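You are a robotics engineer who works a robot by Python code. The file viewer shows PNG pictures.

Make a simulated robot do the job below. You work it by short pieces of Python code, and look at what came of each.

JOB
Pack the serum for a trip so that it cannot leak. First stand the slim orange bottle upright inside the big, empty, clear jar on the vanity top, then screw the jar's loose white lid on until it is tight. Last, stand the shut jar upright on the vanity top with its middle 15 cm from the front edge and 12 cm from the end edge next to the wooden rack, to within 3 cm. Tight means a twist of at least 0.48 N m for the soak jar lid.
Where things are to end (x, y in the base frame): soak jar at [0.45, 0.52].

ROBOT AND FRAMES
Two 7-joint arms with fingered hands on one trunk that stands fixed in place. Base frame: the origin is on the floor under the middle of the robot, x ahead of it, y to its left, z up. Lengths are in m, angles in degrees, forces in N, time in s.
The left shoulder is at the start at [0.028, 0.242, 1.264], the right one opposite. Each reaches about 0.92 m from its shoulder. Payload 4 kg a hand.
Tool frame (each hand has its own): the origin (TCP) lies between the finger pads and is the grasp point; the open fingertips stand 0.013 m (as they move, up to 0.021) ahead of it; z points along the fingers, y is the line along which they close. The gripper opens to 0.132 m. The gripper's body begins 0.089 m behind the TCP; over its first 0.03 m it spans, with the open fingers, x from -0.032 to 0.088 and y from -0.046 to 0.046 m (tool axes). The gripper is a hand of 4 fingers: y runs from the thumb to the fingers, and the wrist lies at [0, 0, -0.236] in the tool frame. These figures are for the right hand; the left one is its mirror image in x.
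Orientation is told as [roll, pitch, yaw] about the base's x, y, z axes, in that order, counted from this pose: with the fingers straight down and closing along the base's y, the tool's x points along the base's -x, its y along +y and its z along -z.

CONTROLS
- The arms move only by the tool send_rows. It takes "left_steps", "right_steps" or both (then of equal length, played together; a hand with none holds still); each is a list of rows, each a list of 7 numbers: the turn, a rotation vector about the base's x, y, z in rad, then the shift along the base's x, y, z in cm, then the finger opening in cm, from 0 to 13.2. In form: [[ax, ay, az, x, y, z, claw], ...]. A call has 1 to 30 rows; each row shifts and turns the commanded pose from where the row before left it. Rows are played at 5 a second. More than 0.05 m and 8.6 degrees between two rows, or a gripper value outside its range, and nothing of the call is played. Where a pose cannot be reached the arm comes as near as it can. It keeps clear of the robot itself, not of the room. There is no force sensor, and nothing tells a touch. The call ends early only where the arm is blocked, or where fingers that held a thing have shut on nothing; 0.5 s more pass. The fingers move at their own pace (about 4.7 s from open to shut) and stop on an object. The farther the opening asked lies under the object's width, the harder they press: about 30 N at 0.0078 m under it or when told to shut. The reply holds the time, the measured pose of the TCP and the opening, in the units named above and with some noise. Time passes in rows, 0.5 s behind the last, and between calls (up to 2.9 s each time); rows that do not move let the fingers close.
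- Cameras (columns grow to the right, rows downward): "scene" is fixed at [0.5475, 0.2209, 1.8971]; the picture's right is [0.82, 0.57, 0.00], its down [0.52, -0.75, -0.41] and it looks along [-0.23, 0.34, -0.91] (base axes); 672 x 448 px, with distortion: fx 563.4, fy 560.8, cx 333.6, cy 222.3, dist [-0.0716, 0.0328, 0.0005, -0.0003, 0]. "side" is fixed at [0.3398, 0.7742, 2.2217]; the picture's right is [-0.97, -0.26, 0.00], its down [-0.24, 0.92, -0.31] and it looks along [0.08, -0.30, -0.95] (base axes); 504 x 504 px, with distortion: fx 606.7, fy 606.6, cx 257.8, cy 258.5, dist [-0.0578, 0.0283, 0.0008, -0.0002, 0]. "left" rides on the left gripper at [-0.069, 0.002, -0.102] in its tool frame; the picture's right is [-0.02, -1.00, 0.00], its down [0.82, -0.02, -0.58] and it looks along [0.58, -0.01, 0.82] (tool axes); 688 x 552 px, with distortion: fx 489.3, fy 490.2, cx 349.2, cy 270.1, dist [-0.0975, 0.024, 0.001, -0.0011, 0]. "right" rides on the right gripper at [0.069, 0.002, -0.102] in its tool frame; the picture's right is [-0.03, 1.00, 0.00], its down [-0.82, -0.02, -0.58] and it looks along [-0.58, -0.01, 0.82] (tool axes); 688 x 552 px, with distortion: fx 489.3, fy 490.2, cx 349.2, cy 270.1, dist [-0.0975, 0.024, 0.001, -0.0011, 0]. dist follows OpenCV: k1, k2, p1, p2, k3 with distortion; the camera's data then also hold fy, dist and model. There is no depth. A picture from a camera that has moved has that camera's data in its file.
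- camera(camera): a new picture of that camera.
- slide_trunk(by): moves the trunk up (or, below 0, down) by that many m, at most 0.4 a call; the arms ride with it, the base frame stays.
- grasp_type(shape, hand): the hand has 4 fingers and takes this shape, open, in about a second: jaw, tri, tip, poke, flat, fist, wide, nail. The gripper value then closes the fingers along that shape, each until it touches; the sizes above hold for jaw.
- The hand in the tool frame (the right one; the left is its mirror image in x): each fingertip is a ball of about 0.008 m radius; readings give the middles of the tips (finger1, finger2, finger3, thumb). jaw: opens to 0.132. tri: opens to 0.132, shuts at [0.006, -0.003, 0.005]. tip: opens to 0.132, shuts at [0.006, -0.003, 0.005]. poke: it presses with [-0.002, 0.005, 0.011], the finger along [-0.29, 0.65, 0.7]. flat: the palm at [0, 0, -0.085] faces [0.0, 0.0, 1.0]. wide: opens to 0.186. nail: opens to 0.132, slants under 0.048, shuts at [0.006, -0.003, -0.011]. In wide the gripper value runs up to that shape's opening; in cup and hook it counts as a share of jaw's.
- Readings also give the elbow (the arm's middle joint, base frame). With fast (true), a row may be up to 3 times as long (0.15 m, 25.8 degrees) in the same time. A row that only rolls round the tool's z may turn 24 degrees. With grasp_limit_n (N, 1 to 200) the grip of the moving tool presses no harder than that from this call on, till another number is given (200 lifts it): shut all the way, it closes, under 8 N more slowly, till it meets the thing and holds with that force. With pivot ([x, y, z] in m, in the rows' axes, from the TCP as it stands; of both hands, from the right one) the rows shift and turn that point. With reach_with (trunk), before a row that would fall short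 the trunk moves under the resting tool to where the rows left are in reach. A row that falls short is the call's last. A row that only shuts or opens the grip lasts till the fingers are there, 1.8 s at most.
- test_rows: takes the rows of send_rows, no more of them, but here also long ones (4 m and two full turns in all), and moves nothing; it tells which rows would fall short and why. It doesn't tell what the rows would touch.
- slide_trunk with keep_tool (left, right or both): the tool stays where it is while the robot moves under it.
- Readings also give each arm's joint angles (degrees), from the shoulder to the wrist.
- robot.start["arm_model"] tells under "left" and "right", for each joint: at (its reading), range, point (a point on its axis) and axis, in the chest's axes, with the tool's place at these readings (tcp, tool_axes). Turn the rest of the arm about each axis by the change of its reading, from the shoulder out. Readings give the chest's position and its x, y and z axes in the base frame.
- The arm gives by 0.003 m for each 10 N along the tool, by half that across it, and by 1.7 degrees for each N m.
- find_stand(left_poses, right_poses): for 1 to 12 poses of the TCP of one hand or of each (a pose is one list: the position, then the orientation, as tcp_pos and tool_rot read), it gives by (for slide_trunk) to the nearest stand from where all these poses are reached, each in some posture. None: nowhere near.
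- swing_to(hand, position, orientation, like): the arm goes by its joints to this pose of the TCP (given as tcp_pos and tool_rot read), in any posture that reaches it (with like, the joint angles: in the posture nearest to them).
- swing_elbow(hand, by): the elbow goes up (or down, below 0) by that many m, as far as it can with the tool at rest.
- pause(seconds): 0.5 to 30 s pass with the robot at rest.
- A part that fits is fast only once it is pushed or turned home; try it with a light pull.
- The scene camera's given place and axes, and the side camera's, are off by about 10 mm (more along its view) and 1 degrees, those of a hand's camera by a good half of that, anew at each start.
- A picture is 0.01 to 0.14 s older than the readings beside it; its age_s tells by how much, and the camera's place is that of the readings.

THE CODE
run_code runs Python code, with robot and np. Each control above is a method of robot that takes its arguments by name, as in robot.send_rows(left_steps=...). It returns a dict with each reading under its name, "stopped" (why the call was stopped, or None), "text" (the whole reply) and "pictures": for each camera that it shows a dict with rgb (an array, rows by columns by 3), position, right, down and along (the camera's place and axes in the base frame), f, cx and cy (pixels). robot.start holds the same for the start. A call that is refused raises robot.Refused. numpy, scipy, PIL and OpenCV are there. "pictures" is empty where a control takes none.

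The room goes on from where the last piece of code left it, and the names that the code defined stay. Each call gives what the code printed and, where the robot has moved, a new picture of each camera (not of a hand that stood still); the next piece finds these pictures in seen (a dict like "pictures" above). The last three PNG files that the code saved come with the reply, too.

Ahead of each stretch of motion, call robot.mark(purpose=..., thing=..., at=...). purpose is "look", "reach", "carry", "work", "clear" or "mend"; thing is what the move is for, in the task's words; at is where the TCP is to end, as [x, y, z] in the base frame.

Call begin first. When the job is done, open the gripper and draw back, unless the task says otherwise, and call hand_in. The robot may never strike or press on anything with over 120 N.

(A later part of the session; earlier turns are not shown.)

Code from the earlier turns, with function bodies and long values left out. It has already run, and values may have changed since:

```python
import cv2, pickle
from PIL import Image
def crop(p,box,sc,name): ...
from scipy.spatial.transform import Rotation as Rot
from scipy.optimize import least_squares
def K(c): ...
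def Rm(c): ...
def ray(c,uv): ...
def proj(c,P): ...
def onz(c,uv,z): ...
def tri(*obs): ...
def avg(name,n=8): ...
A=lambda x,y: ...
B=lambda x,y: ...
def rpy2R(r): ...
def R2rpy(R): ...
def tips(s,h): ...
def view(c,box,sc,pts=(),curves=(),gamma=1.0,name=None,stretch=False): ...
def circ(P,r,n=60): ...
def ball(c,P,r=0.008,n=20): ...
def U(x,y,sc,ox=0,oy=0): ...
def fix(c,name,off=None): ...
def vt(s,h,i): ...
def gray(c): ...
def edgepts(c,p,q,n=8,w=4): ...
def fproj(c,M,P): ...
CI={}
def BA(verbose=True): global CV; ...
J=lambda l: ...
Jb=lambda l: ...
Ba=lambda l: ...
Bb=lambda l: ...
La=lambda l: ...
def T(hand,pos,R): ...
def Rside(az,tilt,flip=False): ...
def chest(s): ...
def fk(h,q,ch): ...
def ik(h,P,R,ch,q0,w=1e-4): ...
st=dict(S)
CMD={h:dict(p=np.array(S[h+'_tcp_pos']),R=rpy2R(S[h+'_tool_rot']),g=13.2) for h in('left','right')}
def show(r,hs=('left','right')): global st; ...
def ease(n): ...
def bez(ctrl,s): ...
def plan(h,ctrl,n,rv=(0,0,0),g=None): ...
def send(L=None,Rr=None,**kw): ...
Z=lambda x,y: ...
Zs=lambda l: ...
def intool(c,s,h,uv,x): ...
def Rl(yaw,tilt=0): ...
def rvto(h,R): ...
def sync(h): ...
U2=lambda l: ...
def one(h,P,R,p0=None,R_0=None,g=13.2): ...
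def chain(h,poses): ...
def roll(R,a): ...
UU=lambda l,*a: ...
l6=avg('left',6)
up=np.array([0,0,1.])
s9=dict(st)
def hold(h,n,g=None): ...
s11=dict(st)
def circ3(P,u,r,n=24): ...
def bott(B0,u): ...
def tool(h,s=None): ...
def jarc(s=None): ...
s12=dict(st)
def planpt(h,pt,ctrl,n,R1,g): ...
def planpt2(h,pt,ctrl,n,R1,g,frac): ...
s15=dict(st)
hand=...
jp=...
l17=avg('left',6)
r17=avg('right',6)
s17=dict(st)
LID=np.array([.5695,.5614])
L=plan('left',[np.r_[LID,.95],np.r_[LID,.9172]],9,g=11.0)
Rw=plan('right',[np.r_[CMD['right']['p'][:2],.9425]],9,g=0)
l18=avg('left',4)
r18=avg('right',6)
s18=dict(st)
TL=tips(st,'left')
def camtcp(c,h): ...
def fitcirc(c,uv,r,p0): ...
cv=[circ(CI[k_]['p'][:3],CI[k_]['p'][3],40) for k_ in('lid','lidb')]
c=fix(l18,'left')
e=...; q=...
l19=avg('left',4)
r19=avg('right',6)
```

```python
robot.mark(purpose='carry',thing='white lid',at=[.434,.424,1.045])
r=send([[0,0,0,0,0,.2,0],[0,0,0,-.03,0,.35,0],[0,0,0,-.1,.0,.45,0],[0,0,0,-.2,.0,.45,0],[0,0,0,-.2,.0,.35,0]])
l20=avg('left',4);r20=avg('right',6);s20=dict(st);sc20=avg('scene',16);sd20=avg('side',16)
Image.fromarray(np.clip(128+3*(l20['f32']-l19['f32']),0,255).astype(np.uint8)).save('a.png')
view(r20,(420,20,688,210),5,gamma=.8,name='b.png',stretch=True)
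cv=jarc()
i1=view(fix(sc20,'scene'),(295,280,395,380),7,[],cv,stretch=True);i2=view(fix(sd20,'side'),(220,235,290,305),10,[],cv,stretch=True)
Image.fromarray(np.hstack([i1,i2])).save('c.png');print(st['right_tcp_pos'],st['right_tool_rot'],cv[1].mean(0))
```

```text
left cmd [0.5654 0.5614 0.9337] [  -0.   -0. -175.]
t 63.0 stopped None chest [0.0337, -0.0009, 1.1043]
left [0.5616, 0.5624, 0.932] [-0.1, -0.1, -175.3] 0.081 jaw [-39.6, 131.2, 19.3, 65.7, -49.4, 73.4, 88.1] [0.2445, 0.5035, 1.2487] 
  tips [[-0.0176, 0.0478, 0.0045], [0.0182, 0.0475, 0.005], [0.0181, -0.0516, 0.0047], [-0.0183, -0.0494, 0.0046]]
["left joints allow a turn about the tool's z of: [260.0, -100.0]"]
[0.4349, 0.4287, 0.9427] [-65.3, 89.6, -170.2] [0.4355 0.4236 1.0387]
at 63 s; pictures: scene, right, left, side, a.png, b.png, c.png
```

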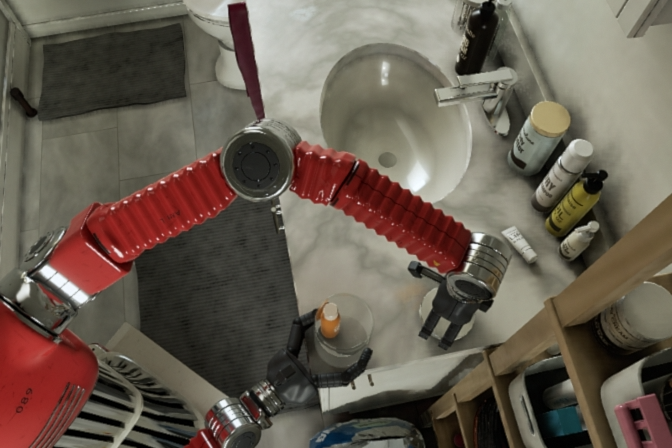

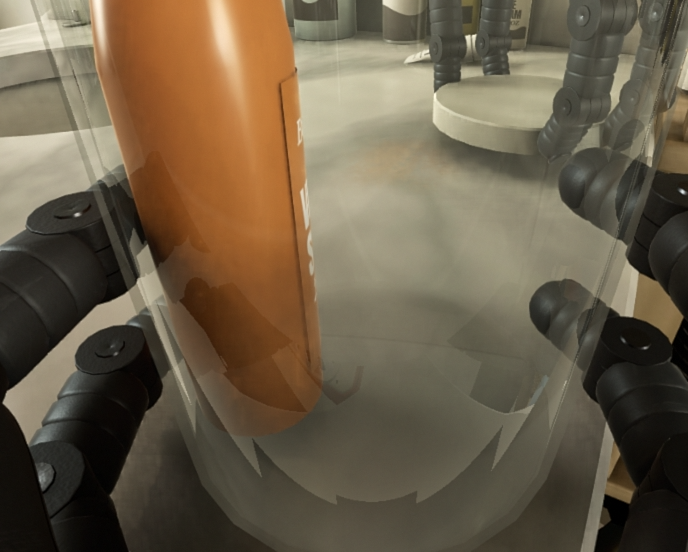

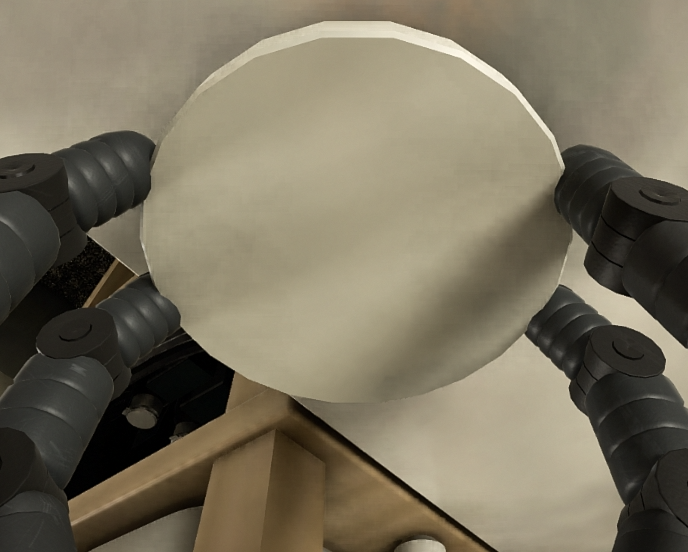

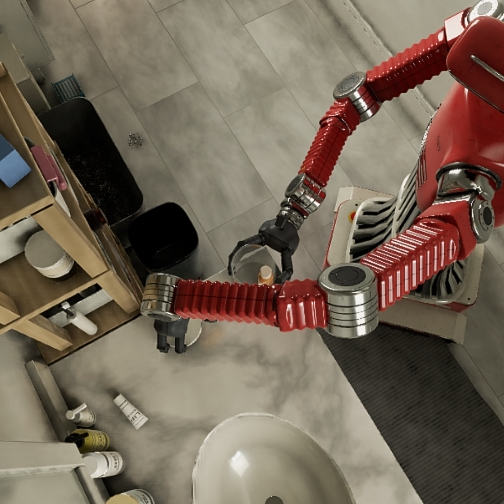

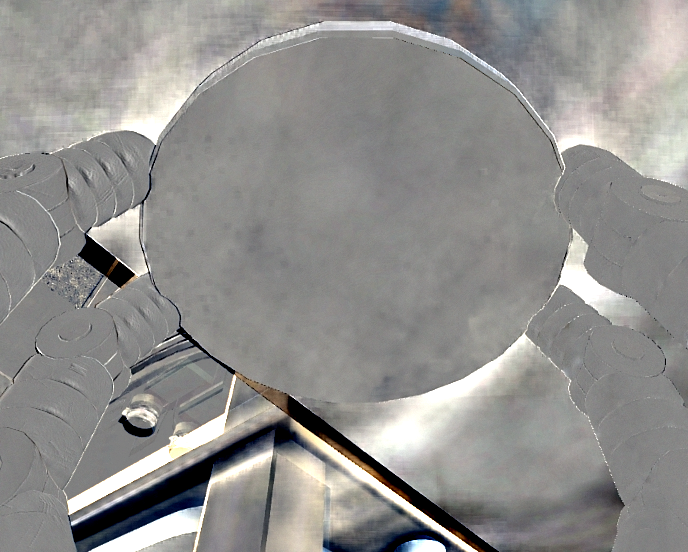

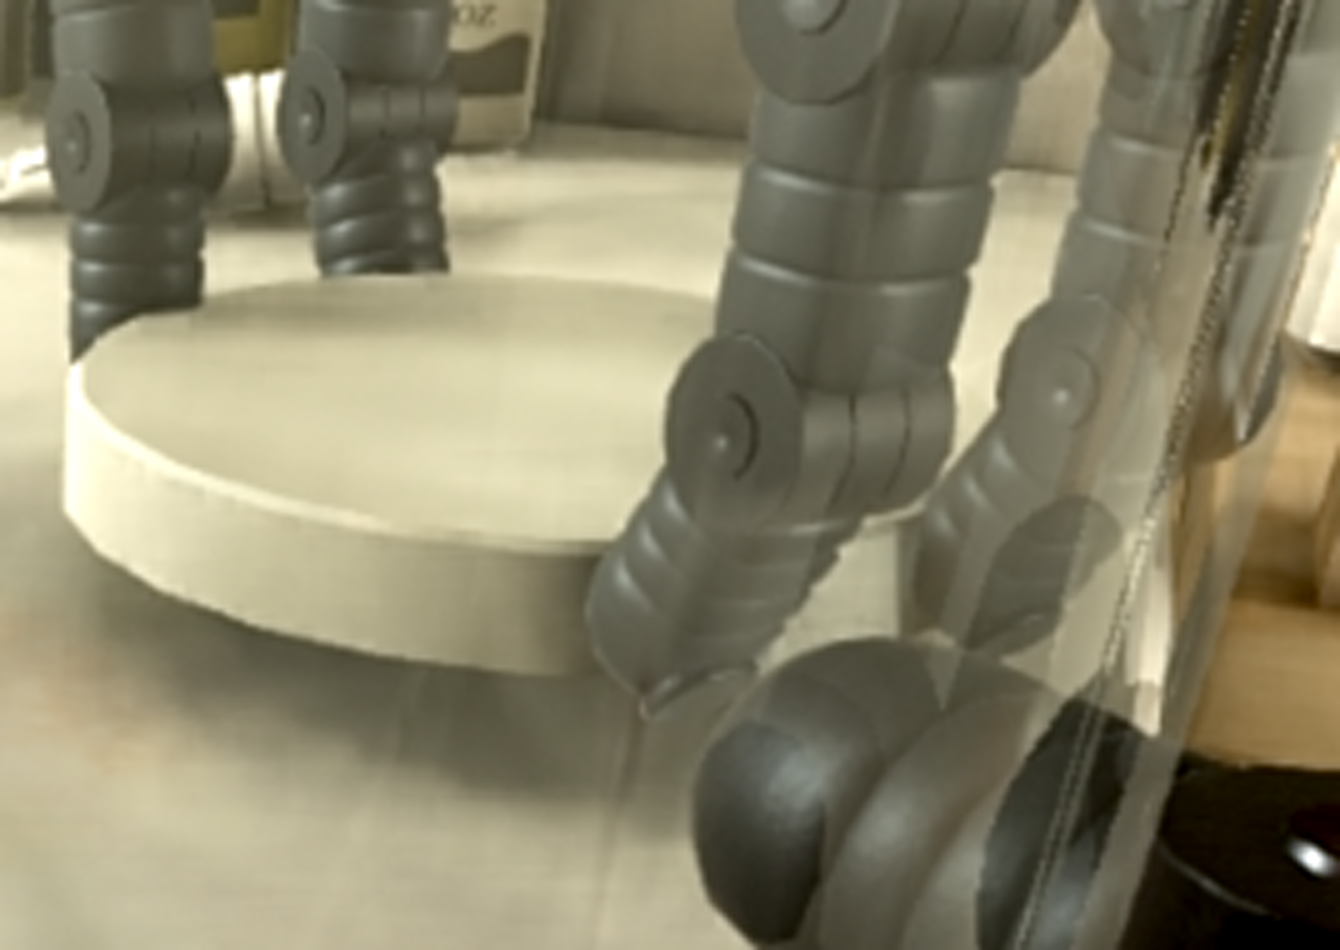

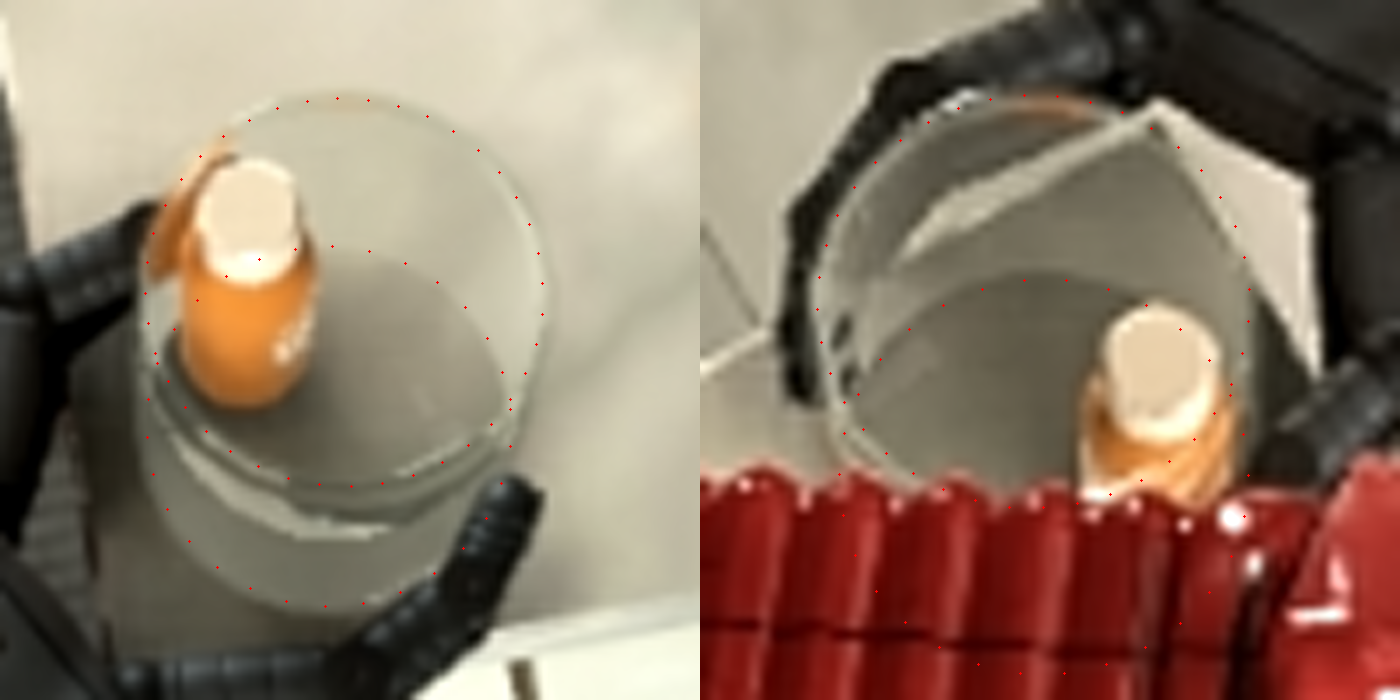

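```python
view(l20,(0,0,688,552),2,name='a.png')
def lidfit(l,guess=np.array([0,-.0015,.004])):
    # circle of the lid's top edge in the tool frame (camera rides on the tool)
    c=fix(l,'left');p,R=tool('left',s17);ref=fix(l17,'left');ct=dict(c);ct['position']=R.T@(ref['position']-p);ct['right'],ct['down'],ct['along']=Rm(ref)@R
    return ct
ct=lidfit(l20)
q,e=fitcirc(ct,np.array([(141,240),(143,200),(350,403),(400,400),(450,385),(500,356),(290,396),(235,373),(571,235),(322,30),(394,30)],float),.0488,[0,0,.004]);print(q,e)
LIN=np.array([q[0],q[1],0])
MO=np.array([.4355,.4236])
CMD['left']['p']=np.array([.5632,.562,.933])
Rc=Rl(230,0)
L,PLs,RLs=planpt2('left',LIN,[[.535,.56,1.0],[.52,.54,1.115],np.r_[MO,1.125],np.r_[MO,1.10],np.r_[MO,1.064]],18,Rc,0,.9)
p,R=tool('right');Jp=jp@R.T+p
hd=np.vstack([hand*[1,.8,1],circ([0,0,.005],.04,20)])
print(np.array([np.linalg.norm((hd@R_.T+P_)[:,None]-Jp,axis=2).min()-.01 for P_,R_ in zip(PLs,RLs)]))
print(robot.test_rows(left_steps=L+[[0,0,0,0,0,-2,0]]+[[0,0,float(np.radians(-83)),0,0,0,0]]*4)['text'])
```

```text
[ 0.0013 -0.0012  0.0037] [-0.3 -0.8 -0.1  0.2 -0.  -0.3  0.5  0.2 -0.5  0.5  0.5]
[0.0859 0.0852 0.0835 0.0807 0.0771 0.0723 0.0641 0.0522 0.0375 0.0257 0.0268 0.0375 0.045  0.0476 0.0435 0.0328 0.0212 0.0137 0.011 ]
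every row is in reach
left fingertips at the last pose, as now bent (base frame): [[0.479, 0.394, 1.039], [0.486, 0.429, 1.039], [0.389, 0.45, 1.039], [0.384, 0.413, 1.039]]
at 63 s; pictures: scene, side, a.png
```

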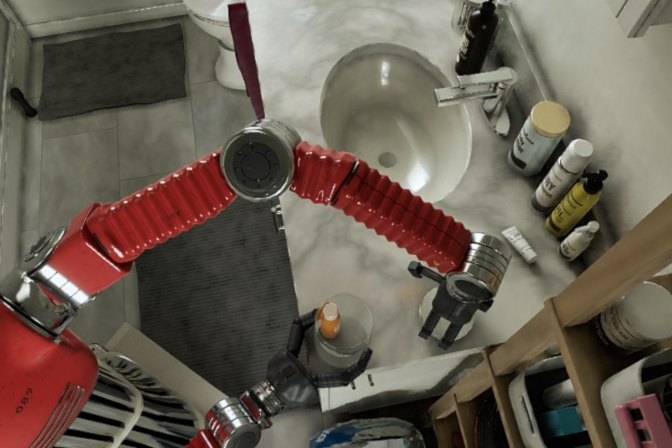

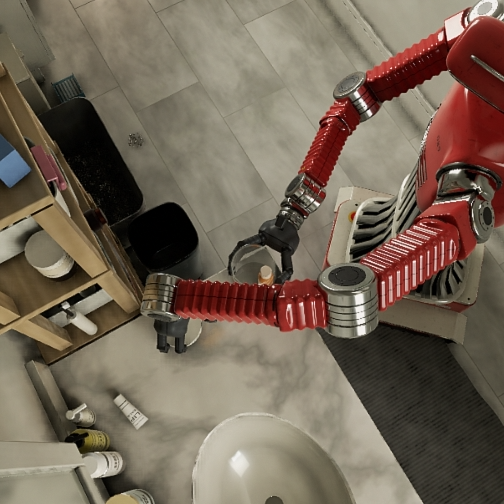

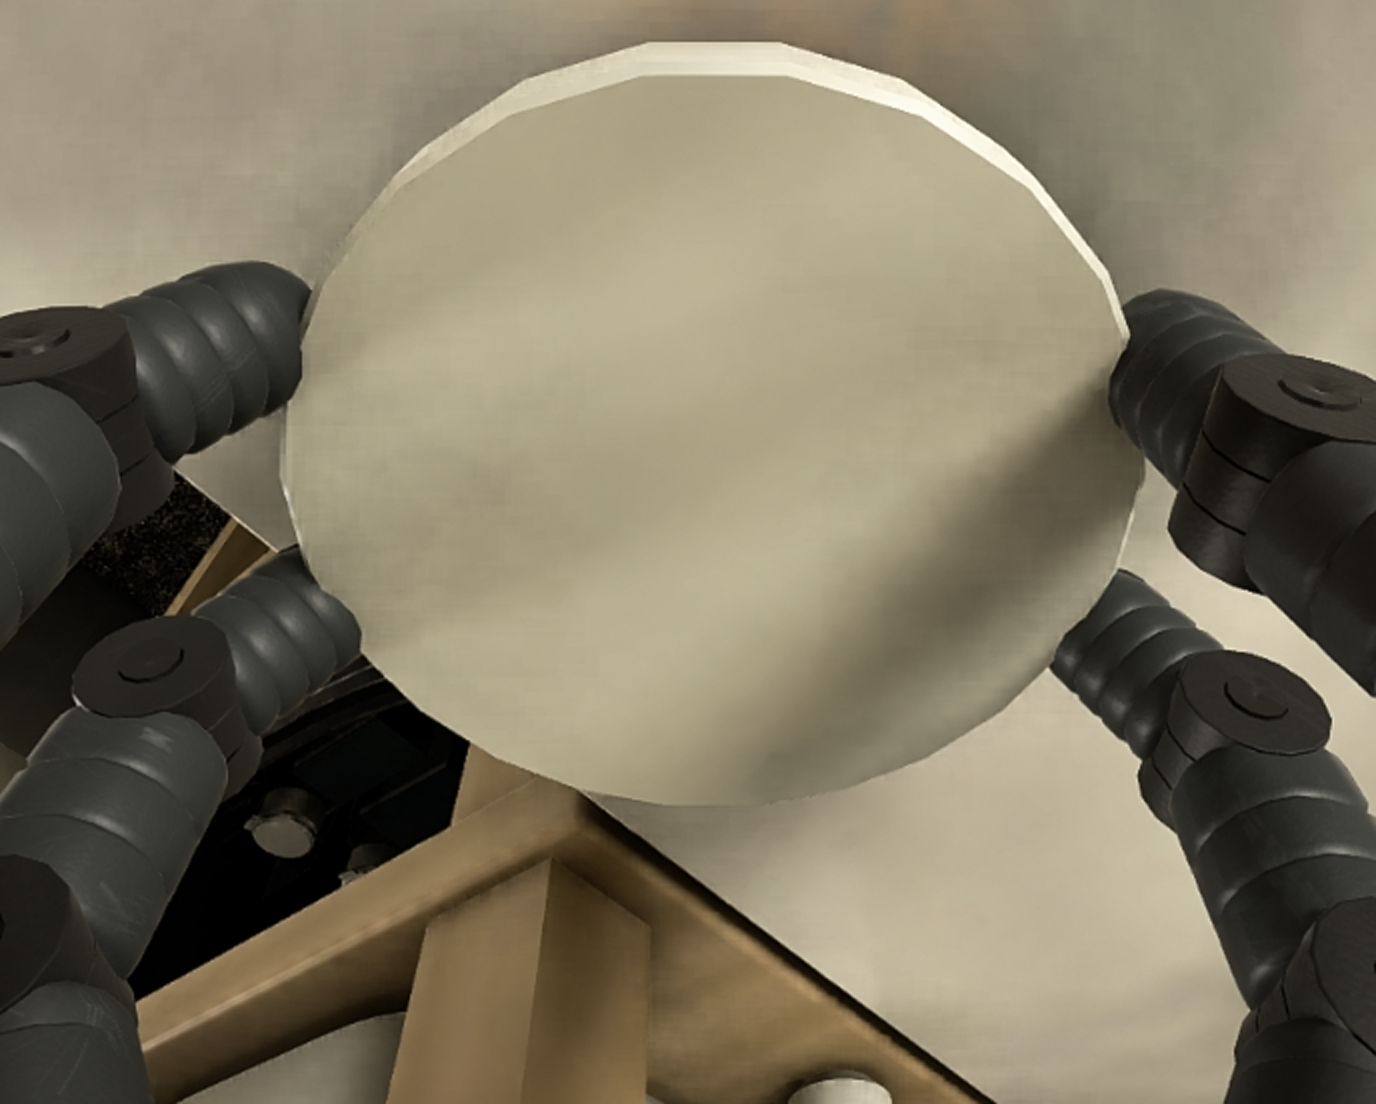

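```python
r=send(L);l21=avg('left',6);r21=avg('right',4);s21=dict(st);sc21=avg('scene',12);sd21=avg('side',12)
p,R=tool('left');lc=p+R@(LIN+[0,0,.0037]);cv=jarc();print(lc,camtcp(l21,'left')+R@LIN,cv[1].mean(0))
cv=cv+[circ(lc,.0488,40)]
i1=view(fix(sc21,'scene'),(295,270,395,370),7,[],cv,stretch=True);i2=view(fix(sd21,'side'),(215,235,295,305),10,[],cv,stretch=True)
Image.fromarray(np.hstack([i1,i2])).save('c.png')
view(fix(l21,'left'),(0,0,688,552),2,[],cv,name='a.png')
```

```text
left cmd [0.4356 0.4218 1.064 ] [  -0.    0. -130.]
t 67.1 stopped None chest [0.0356, 0.0005, 1.1023]
left [0.4369, 0.4197, 1.065] [-0.1, -0.3, -130.2] 0.081 jaw [-0.6, 135.9, 7.7, 103.9, -45.7, 77.7, 155.2] [0.119, 0.4872, 1.3512] 
  tips [[-0.0176, 0.0478, 0.0045], [0.0182, 0.0475, 0.005], [0.0181, -0.0516, 0.0047], [-0.0183, -0.0494, 0.0046]]
["left joints allow a turn about the tool's z of: [340.0, -20.0]"]
[0.4367 0.4215 1.0613] [0.4368 0.4228 1.0651] [0.4354 0.4235 1.0387]
at 67 s; pictures: scene, left, side, c.png, a.png
```

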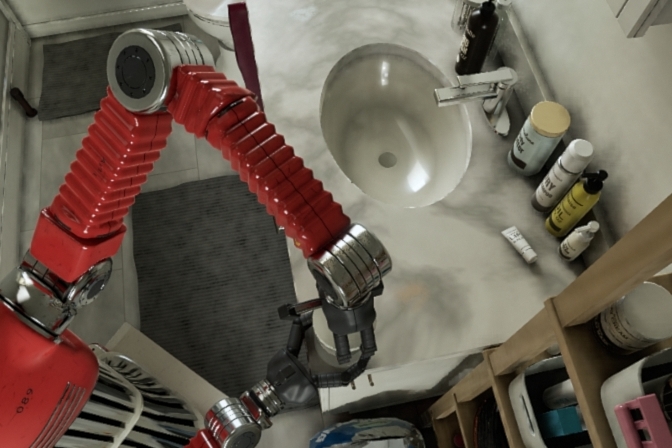

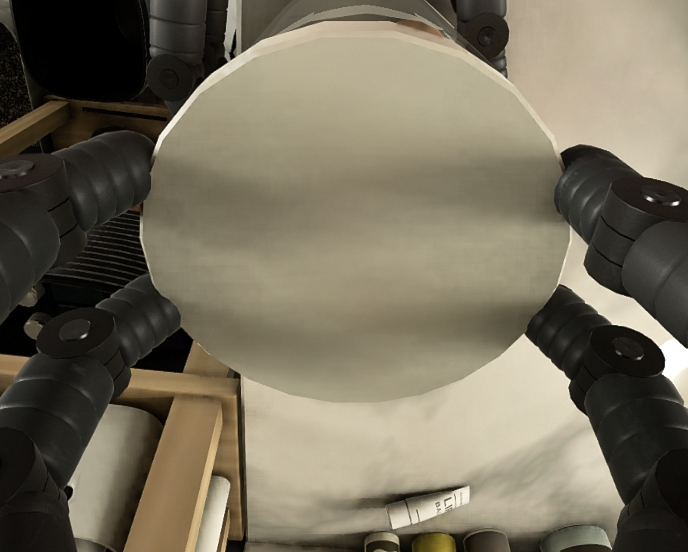

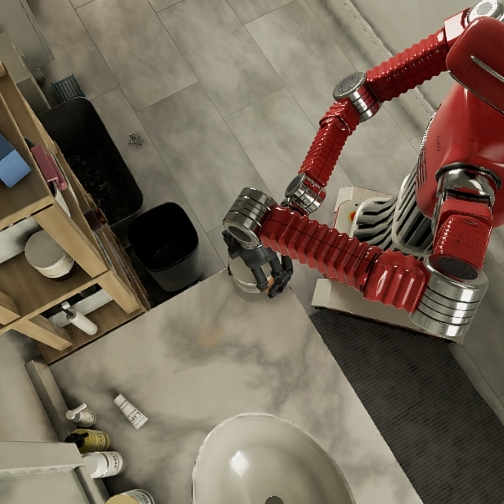

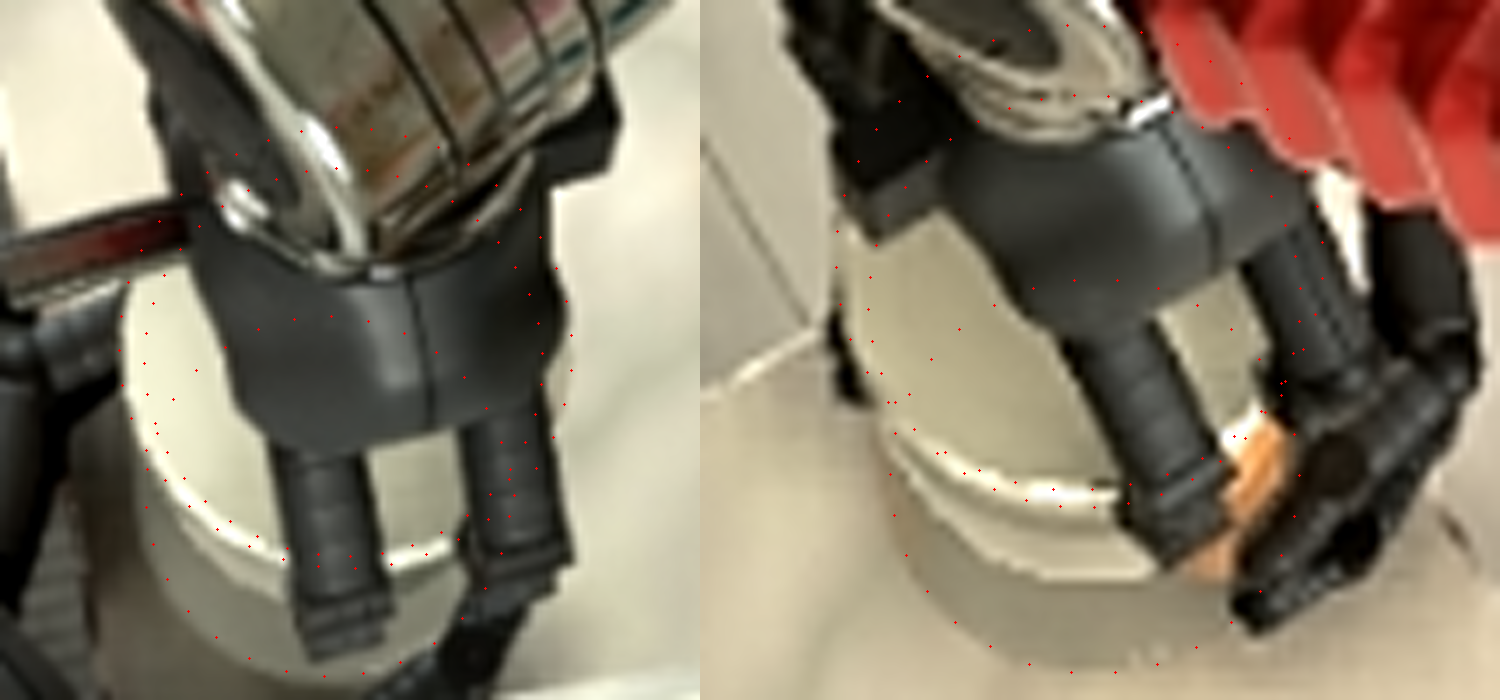

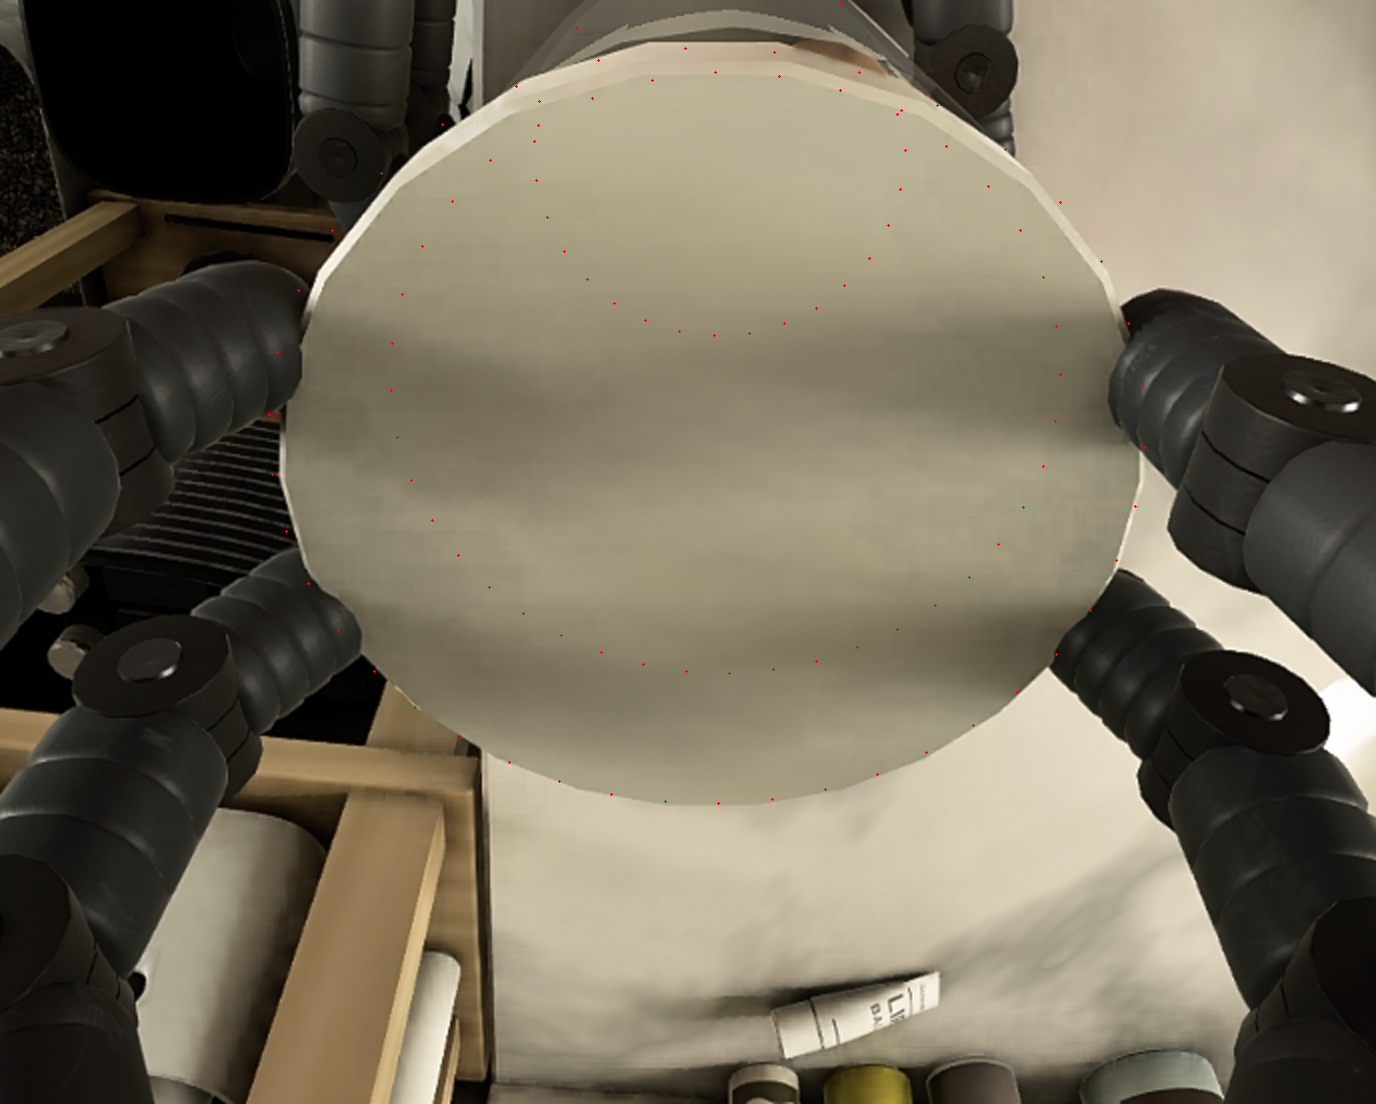

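```python
i1=view(l21,(230,0,510,80),5,gamma=.7,stretch=True);i2=view(l6,(205,0,485,80),5,stretch=True)
Image.fromarray(np.vstack([i1,i2])).save('a.png')
view(r21,(0,0,688,552),2,gamma=.8,name='b.png')
```

```text
at 67 s; pictures: a.png, b.png
```

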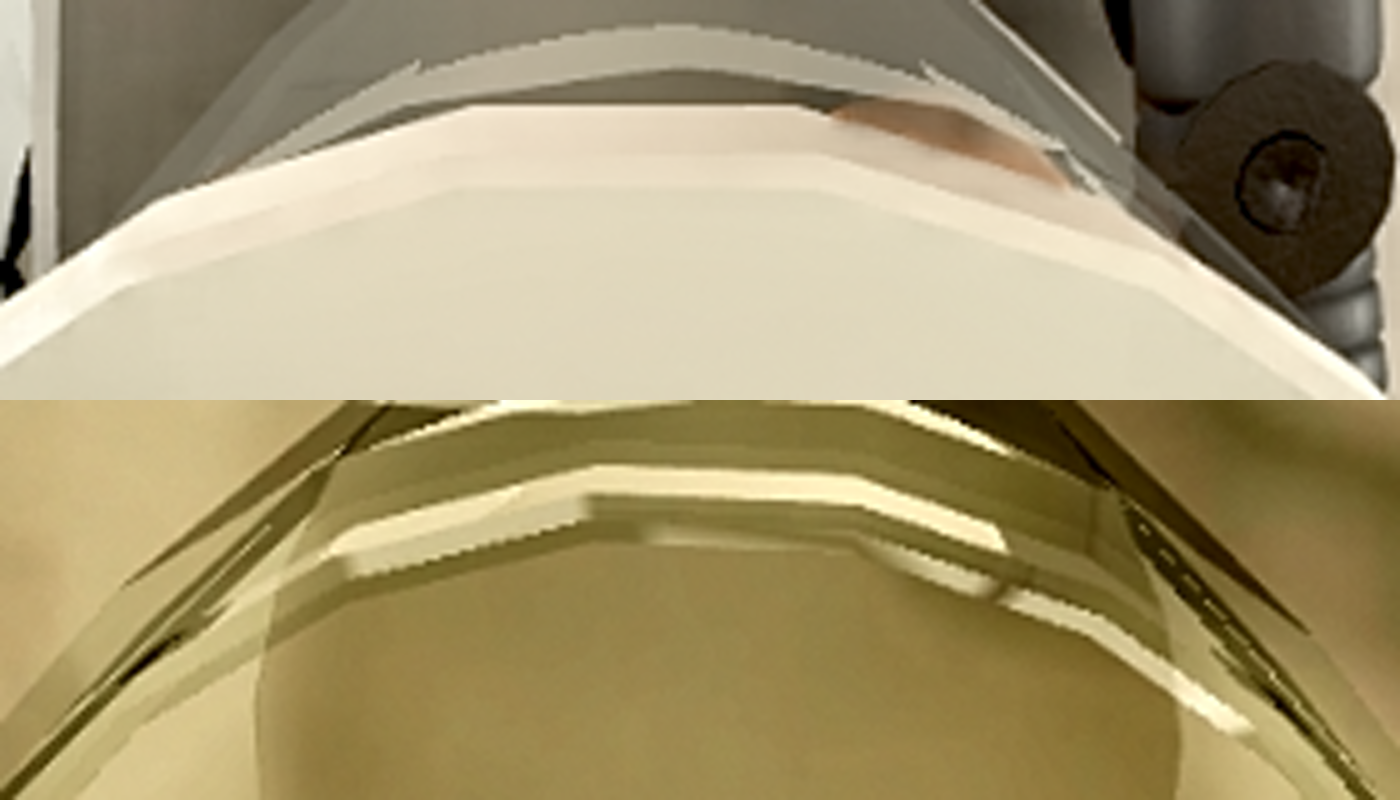

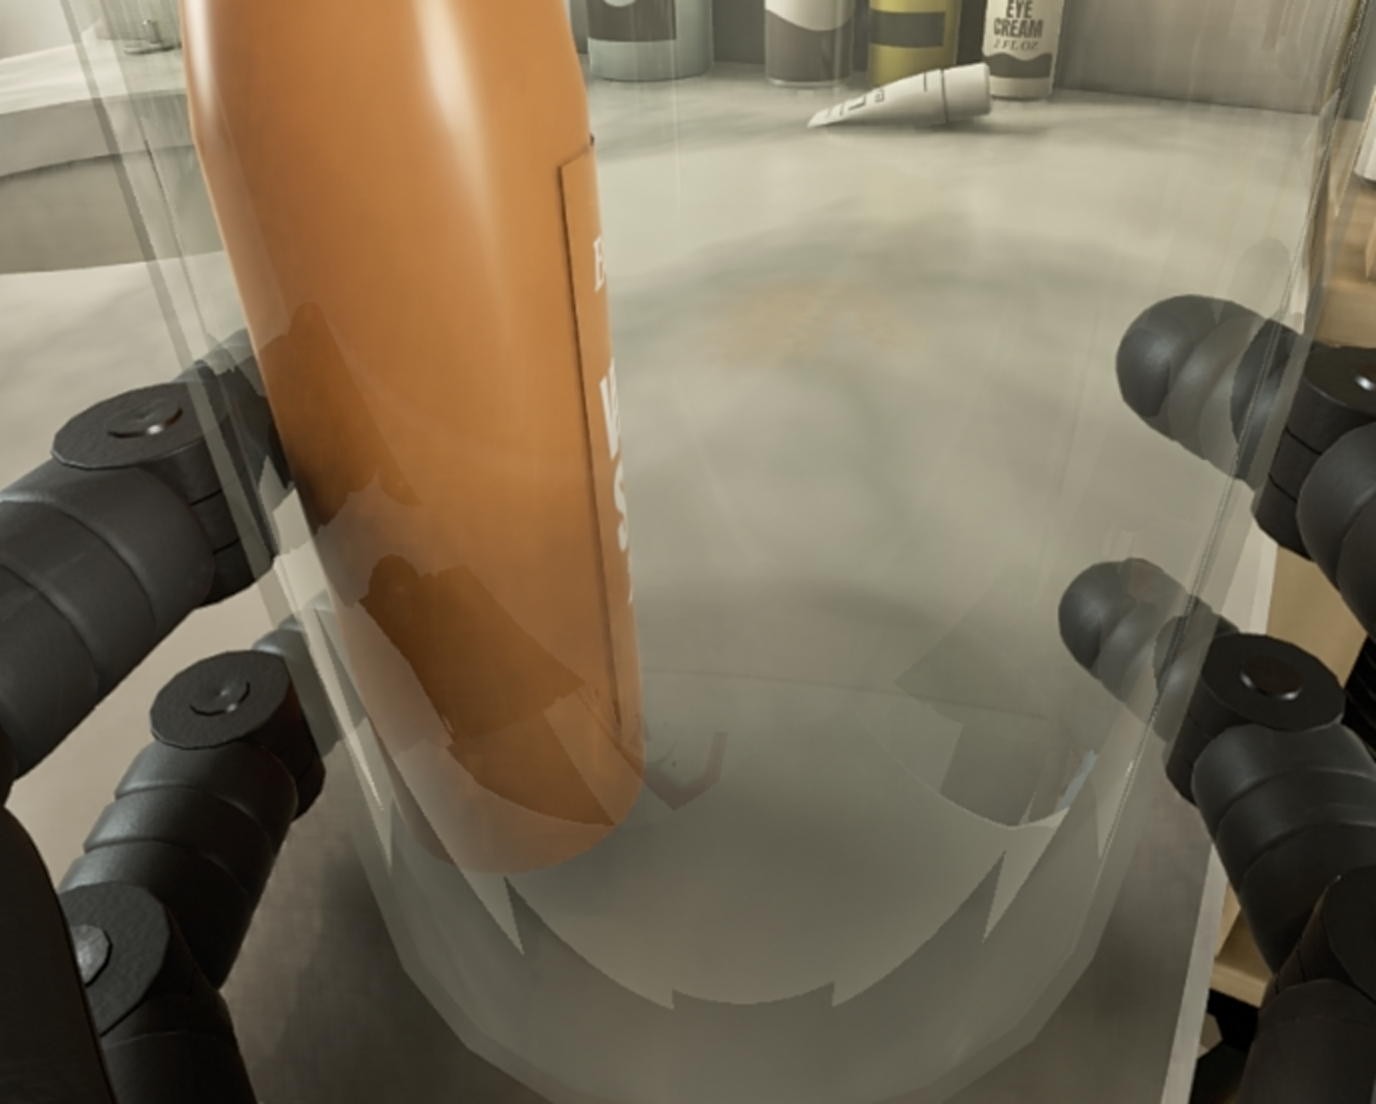

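```python
def linedist(c,uv,P,u=up):
    d=ray(c,uv);n=np.cross(d,u);n/=np.linalg.norm(n,axis=1)[:,None];return abs(n@(np.r_[P[:2],1.03]-c['position']))
a6=UU([(345,0),(235,90),(125,180),(1070,0),(1190,115),(1310,232)],5,205,0)
print('radius from the earlier view',linedist(fix(l6,'left'),a6,CI['jtop']['p']))
a21=UU([(345,0),(230,108),(125,208),(985,0),(1125,140),(1310,325)],5,230,0)
c=fix(l21,'left');rj=linedist(fix(l6,'left'),a6,CI['jtop']['p']).mean()
s=least_squares(lambda q:linedist(c,a21,q)-rj,MO);print(s.x,s.fun)
q,e=fitcirc(c,np.array([(141,240),(143,200),(350,403),(400,400),(450,385),(500,356),(290,396),(235,373),(571,235),(322,30),(394,30)],float),.0488,[.436,.423,1.06]);print('lid',q,e)
# right camera: jar outline
c=fix(r21,'right');ar=U2([(55,0),(150,270),(350,838),(1365,80),(1290,330),(1140,820)])
s=least_squares(lambda q:linedist(c,ar,q)-rj,MO);print(s.x,s.fun)
```

```text
radius from the earlier view [0.0484 0.0483 0.0483 0.0478 0.0479 0.048 ]
[0.4348 0.4242] [-0.0008  0.0002  0.0007  0.0008 -0.0001 -0.0007]
lid [0.4368 0.4227 1.0612] [-0.2 -0.7 -0.2  0.2 -0.  -0.2  0.5  0.3 -0.4  0.4  0.5]
[0.4355 0.4264] [-0.0002 -0.0004  0.0006 -0.0005 -0.0005  0.0009]
at 67 s; pictures: none, as the robot has not moved
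```

```python
p0=CMD['left']['p'];d=np.array([-.0017,.0015,0])
L=plan('left',[p0+d-.004*up,p0+d-.008*up,p0+d-.020*up],8,g=0)
r=send(L);l22=avg('left',6);r22=avg('right',4);s22=dict(st)
print(camtcp(l21,'left'),camtcp(l22,'left'),camtcp(r21,'right'),camtcp(r22,'right'))
def diff(a,b): return np.clip(128+3*(a['f32']-b['f32']),0,255).astype(np.uint8)
Image.fromarray(np.hstack([diff(l22,l21),diff(r22,r21)])).save('a.png')
view(l22,(230,0,510,80),5,gamma=.7,stretch=True,name='b.png')
```

```text
left cmd [0.4339 0.4233 1.044 ] [  -0.    0. -130.]
t 69.2 stopped None chest [0.0337, 0.0007, 1.1036]
left [0.434, 0.421, 1.0486] [0.2, -0.2, -130.3] 0.0809 jaw [-1.0, 134.3, 7.0, 105.7, -47.6, 76.0, 156.1] [0.1164, 0.4924, 1.3445] 
  tips [[-0.0176, 0.0478, 0.0045], [0.0182, 0.0475, 0.005], [0.0181, -0.0516, 0.0047], [-0.0183, -0.0494, 0.0046]]
["left joints allow a turn about the tool's z of: [340.0, -20.0]"]
[0.437  0.421  1.0651] [0.4345 0.4233 1.0499] [0.4333 0.4282 0.9414] [0.4348 0.4283 0.9424]
at 69 s; pictures: scene, right, left, side, a.png, b.png
```

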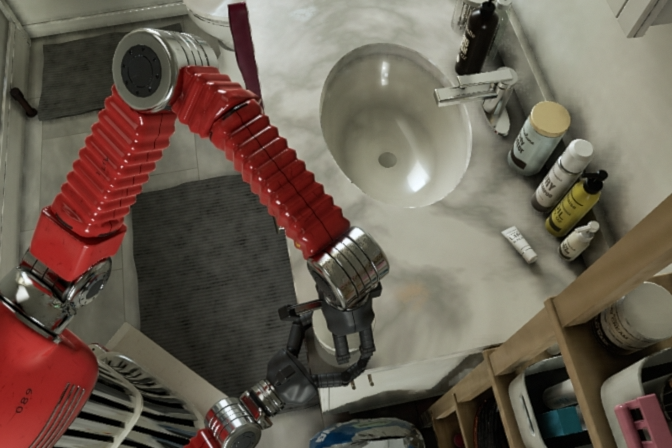

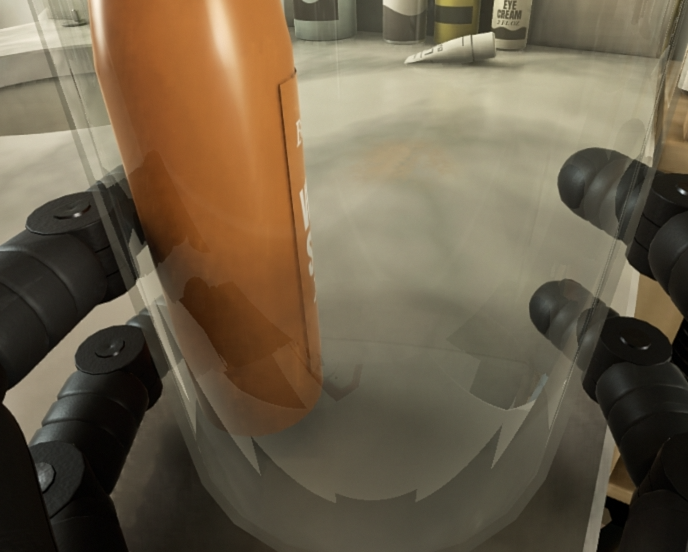

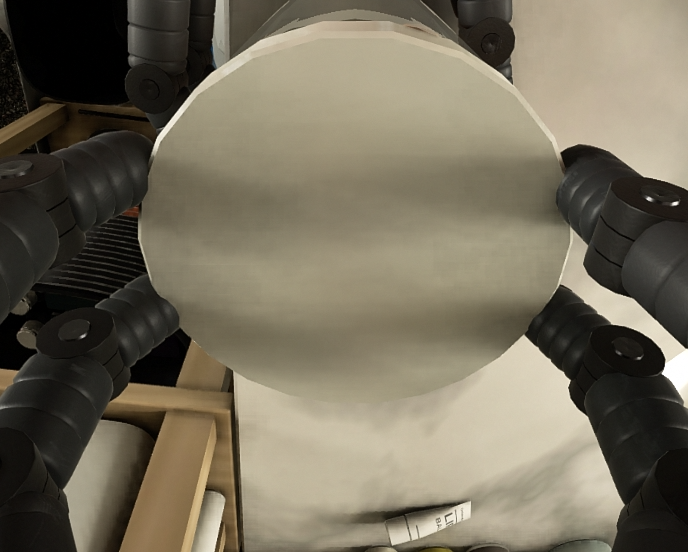

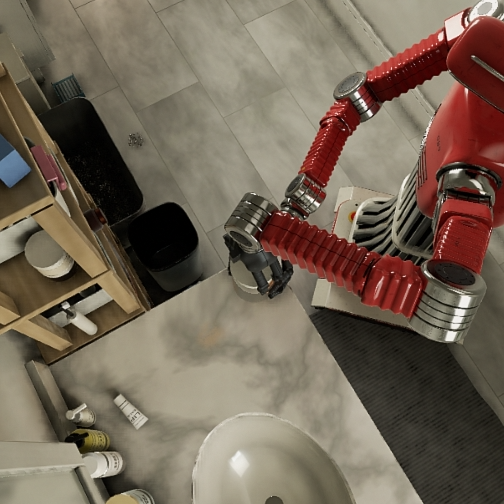

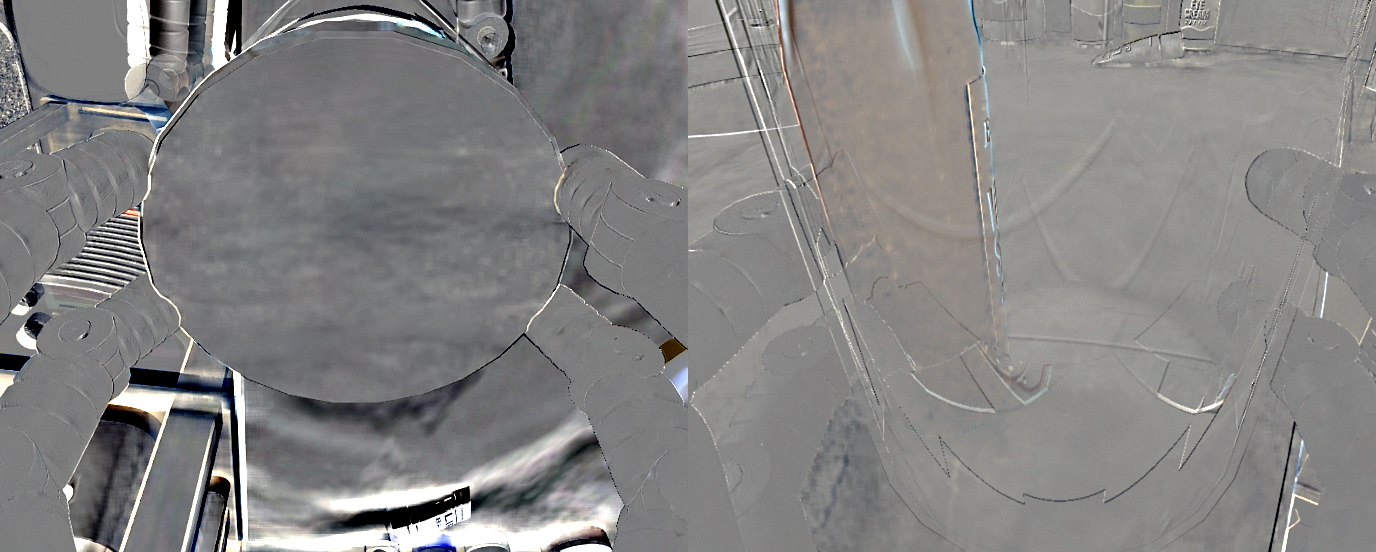

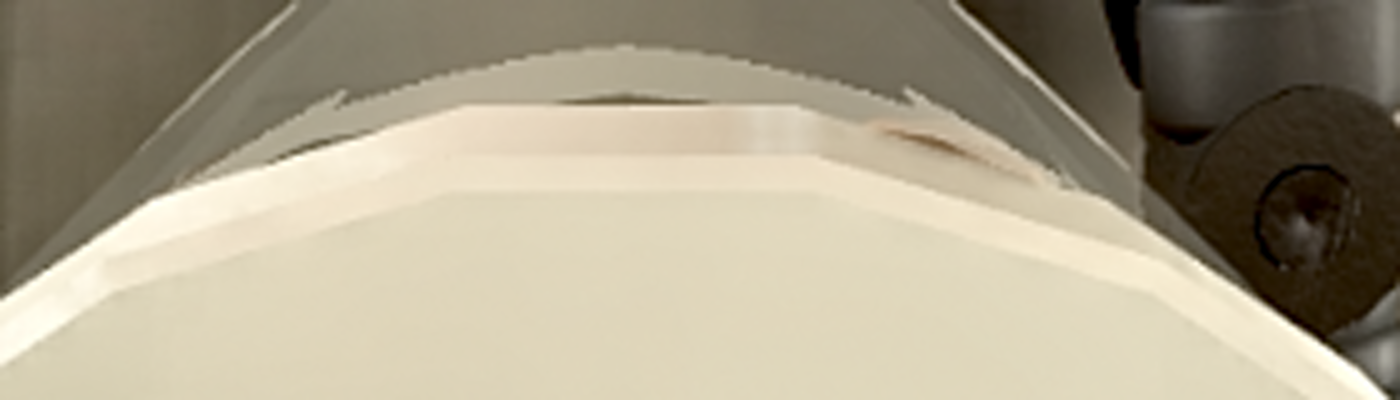

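```python
def twist(angs,dz=0.):
    R=CMD['left']['R'].copy();rows=[]
    for a in angs:
        Q=Rot.from_euler('z',-a,degrees=True).as_matrix();d=R@LIN-Q@R@LIN;R=Q@R
        rows.append([0,0,float(np.radians(-a)),float(100*d[0]),float(100*d[1]),float(100*dz*a/sum(angs)),0])
    return rows
def shift(a,b,box):
    g=lambda c:gray(c)[box[1]:box[3],box[0]:box[2]].astype(np.float32)
    m=14;T_=g(b)[m:-m,m:-m];res=cv2.matchTemplate(g(a),T_,cv2.TM_CCOEFF_NORMED);y,x=np.unravel_index(res.argmax(),res.shape)
    f=lambda l,c,r_:(l-r_)/(2*(l-2*c+r_))
    dx=f(*res[y,x-1:x+2]) if 0<x<2*m else 0;dy=f(*res[y-1:y+2,x]) if 0<y<2*m else 0
    return np.round([x+dx-m,y+dy-m,res.max()],2)
TOT=0
def rep():
    l=avg('left',4);r_=avg('right',4)
    yaw=np.degrees(np.arctan2(l['right'][1],l['right'][0])-np.arctan2(l22['right'][1],l22['right'][0]))
    print('turned',TOT,'left lag deg',round((yaw+TOT+180)%360-180,2),'tcp',camtcp(l,'left'),'room shift in right cam',shift(r_,r22,(370,0,550,85)),'bottle',shift(r_,r22,(255,50,330,260)))
    return l,r_
robot.mark(purpose='work',thing='white lid',at=[.435,.424,1.045])
angs=[5,10]+[14.2]*12+[10,4.6]
try: r=send(twist(angs),grasp_limit_n=15)
except robot.Refused as e:
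    print(e);angs=[4]+[8.35]*23+[3.95];r=send(twist(angs),grasp_limit_n=15)
TOT+=sum(angs);l23,r23=rep()
```

```text
left cmd [0.4343 0.4268 1.044 ] [ 0.  0. 30.]
t 72.9 stopped None chest [0.0341, 0.0011, 1.1032]
left [0.4333, 0.4264, 1.0471] [-0.4, -0.1, 29.9] 0.0812 jaw [-13.8, 114.4, 35.2, 105.7, -64.8, 94.5, -31.6] [0.1339, 0.5567, 1.2459] 
  tips [[-0.0176, 0.0478, 0.0045], [0.0181, 0.0479, 0.0057], [0.0181, -0.0516, 0.0047], [-0.0183, -0.0492, 0.005]]
["left joints allow a turn about the tool's z of: [140.0, -220.0]"]
turned 200.0 left lag deg 0.19 tcp [0.4358 0.4251 1.0472] room shift in right cam [-1.54  0.09  0.99] bottle [0.12 0.14 1.  ]
at 73 s; pictures: scene, left, side
```

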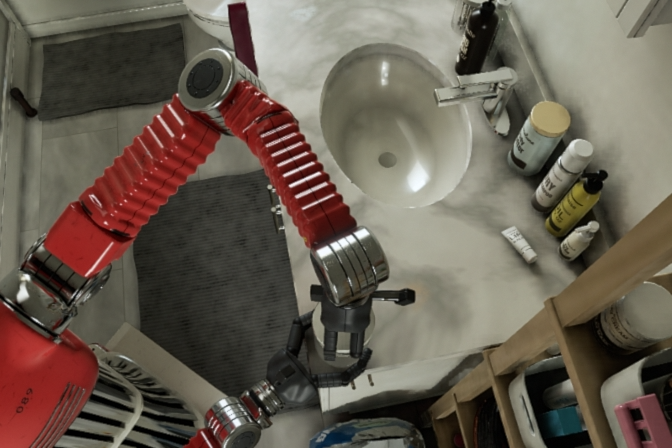

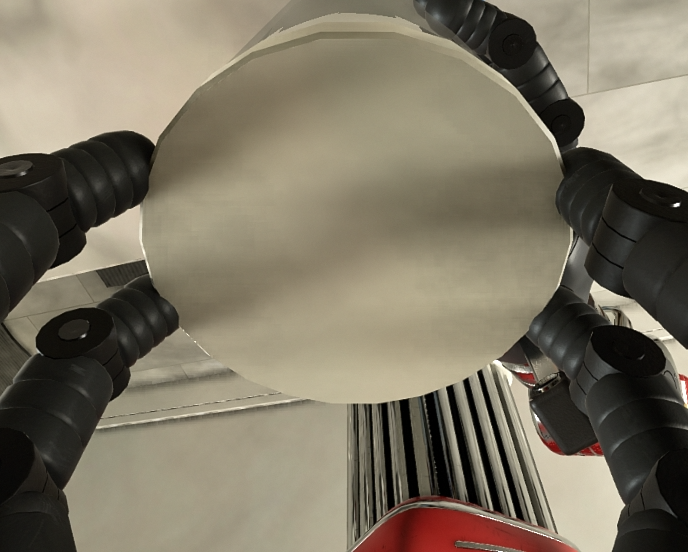

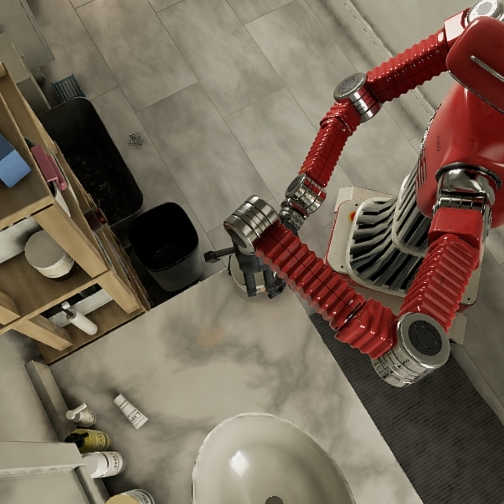

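```python
angs=[7,12,14,14,12,7];r=send(twist(angs));TOT+=sum(angs);l24,r24=rep()
Image.fromarray(np.vstack([view(x,(200,0,520,90),4,gamma=.8,stretch=True) for x in(l22,l23,l24)])).save('a.png')
```

```text
left cmd [0.4356 0.4254 1.044 ] [  0.   0. -36.]
t 74.6 stopped None chest [0.0339, 0.0011, 1.1035]
left [0.4362, 0.4248, 1.0461] [-0.2, -0.3, -34.4] 0.0813 jaw [-18.7, 112.7, 41.7, 105.4, -66.5, 97.0, -94.9] [0.1391, 0.5593, 1.2286] 
  tips [[-0.0176, 0.0478, 0.0045], [0.0181, 0.0479, 0.0057], [0.0181, -0.0516, 0.0047], [-0.019, -0.0497, 0.0058]]
["left joints allow a turn about the tool's z of: [70.0, -290.0]"]
turned 266.0 left lag deg 1.6 tcp [0.4356 0.4258 1.0466] room shift in right cam [-8.9  -0.54  0.98] bottle [-1.99  0.86  0.99]
at 75 s; pictures: scene, right, left, side, a.png
```

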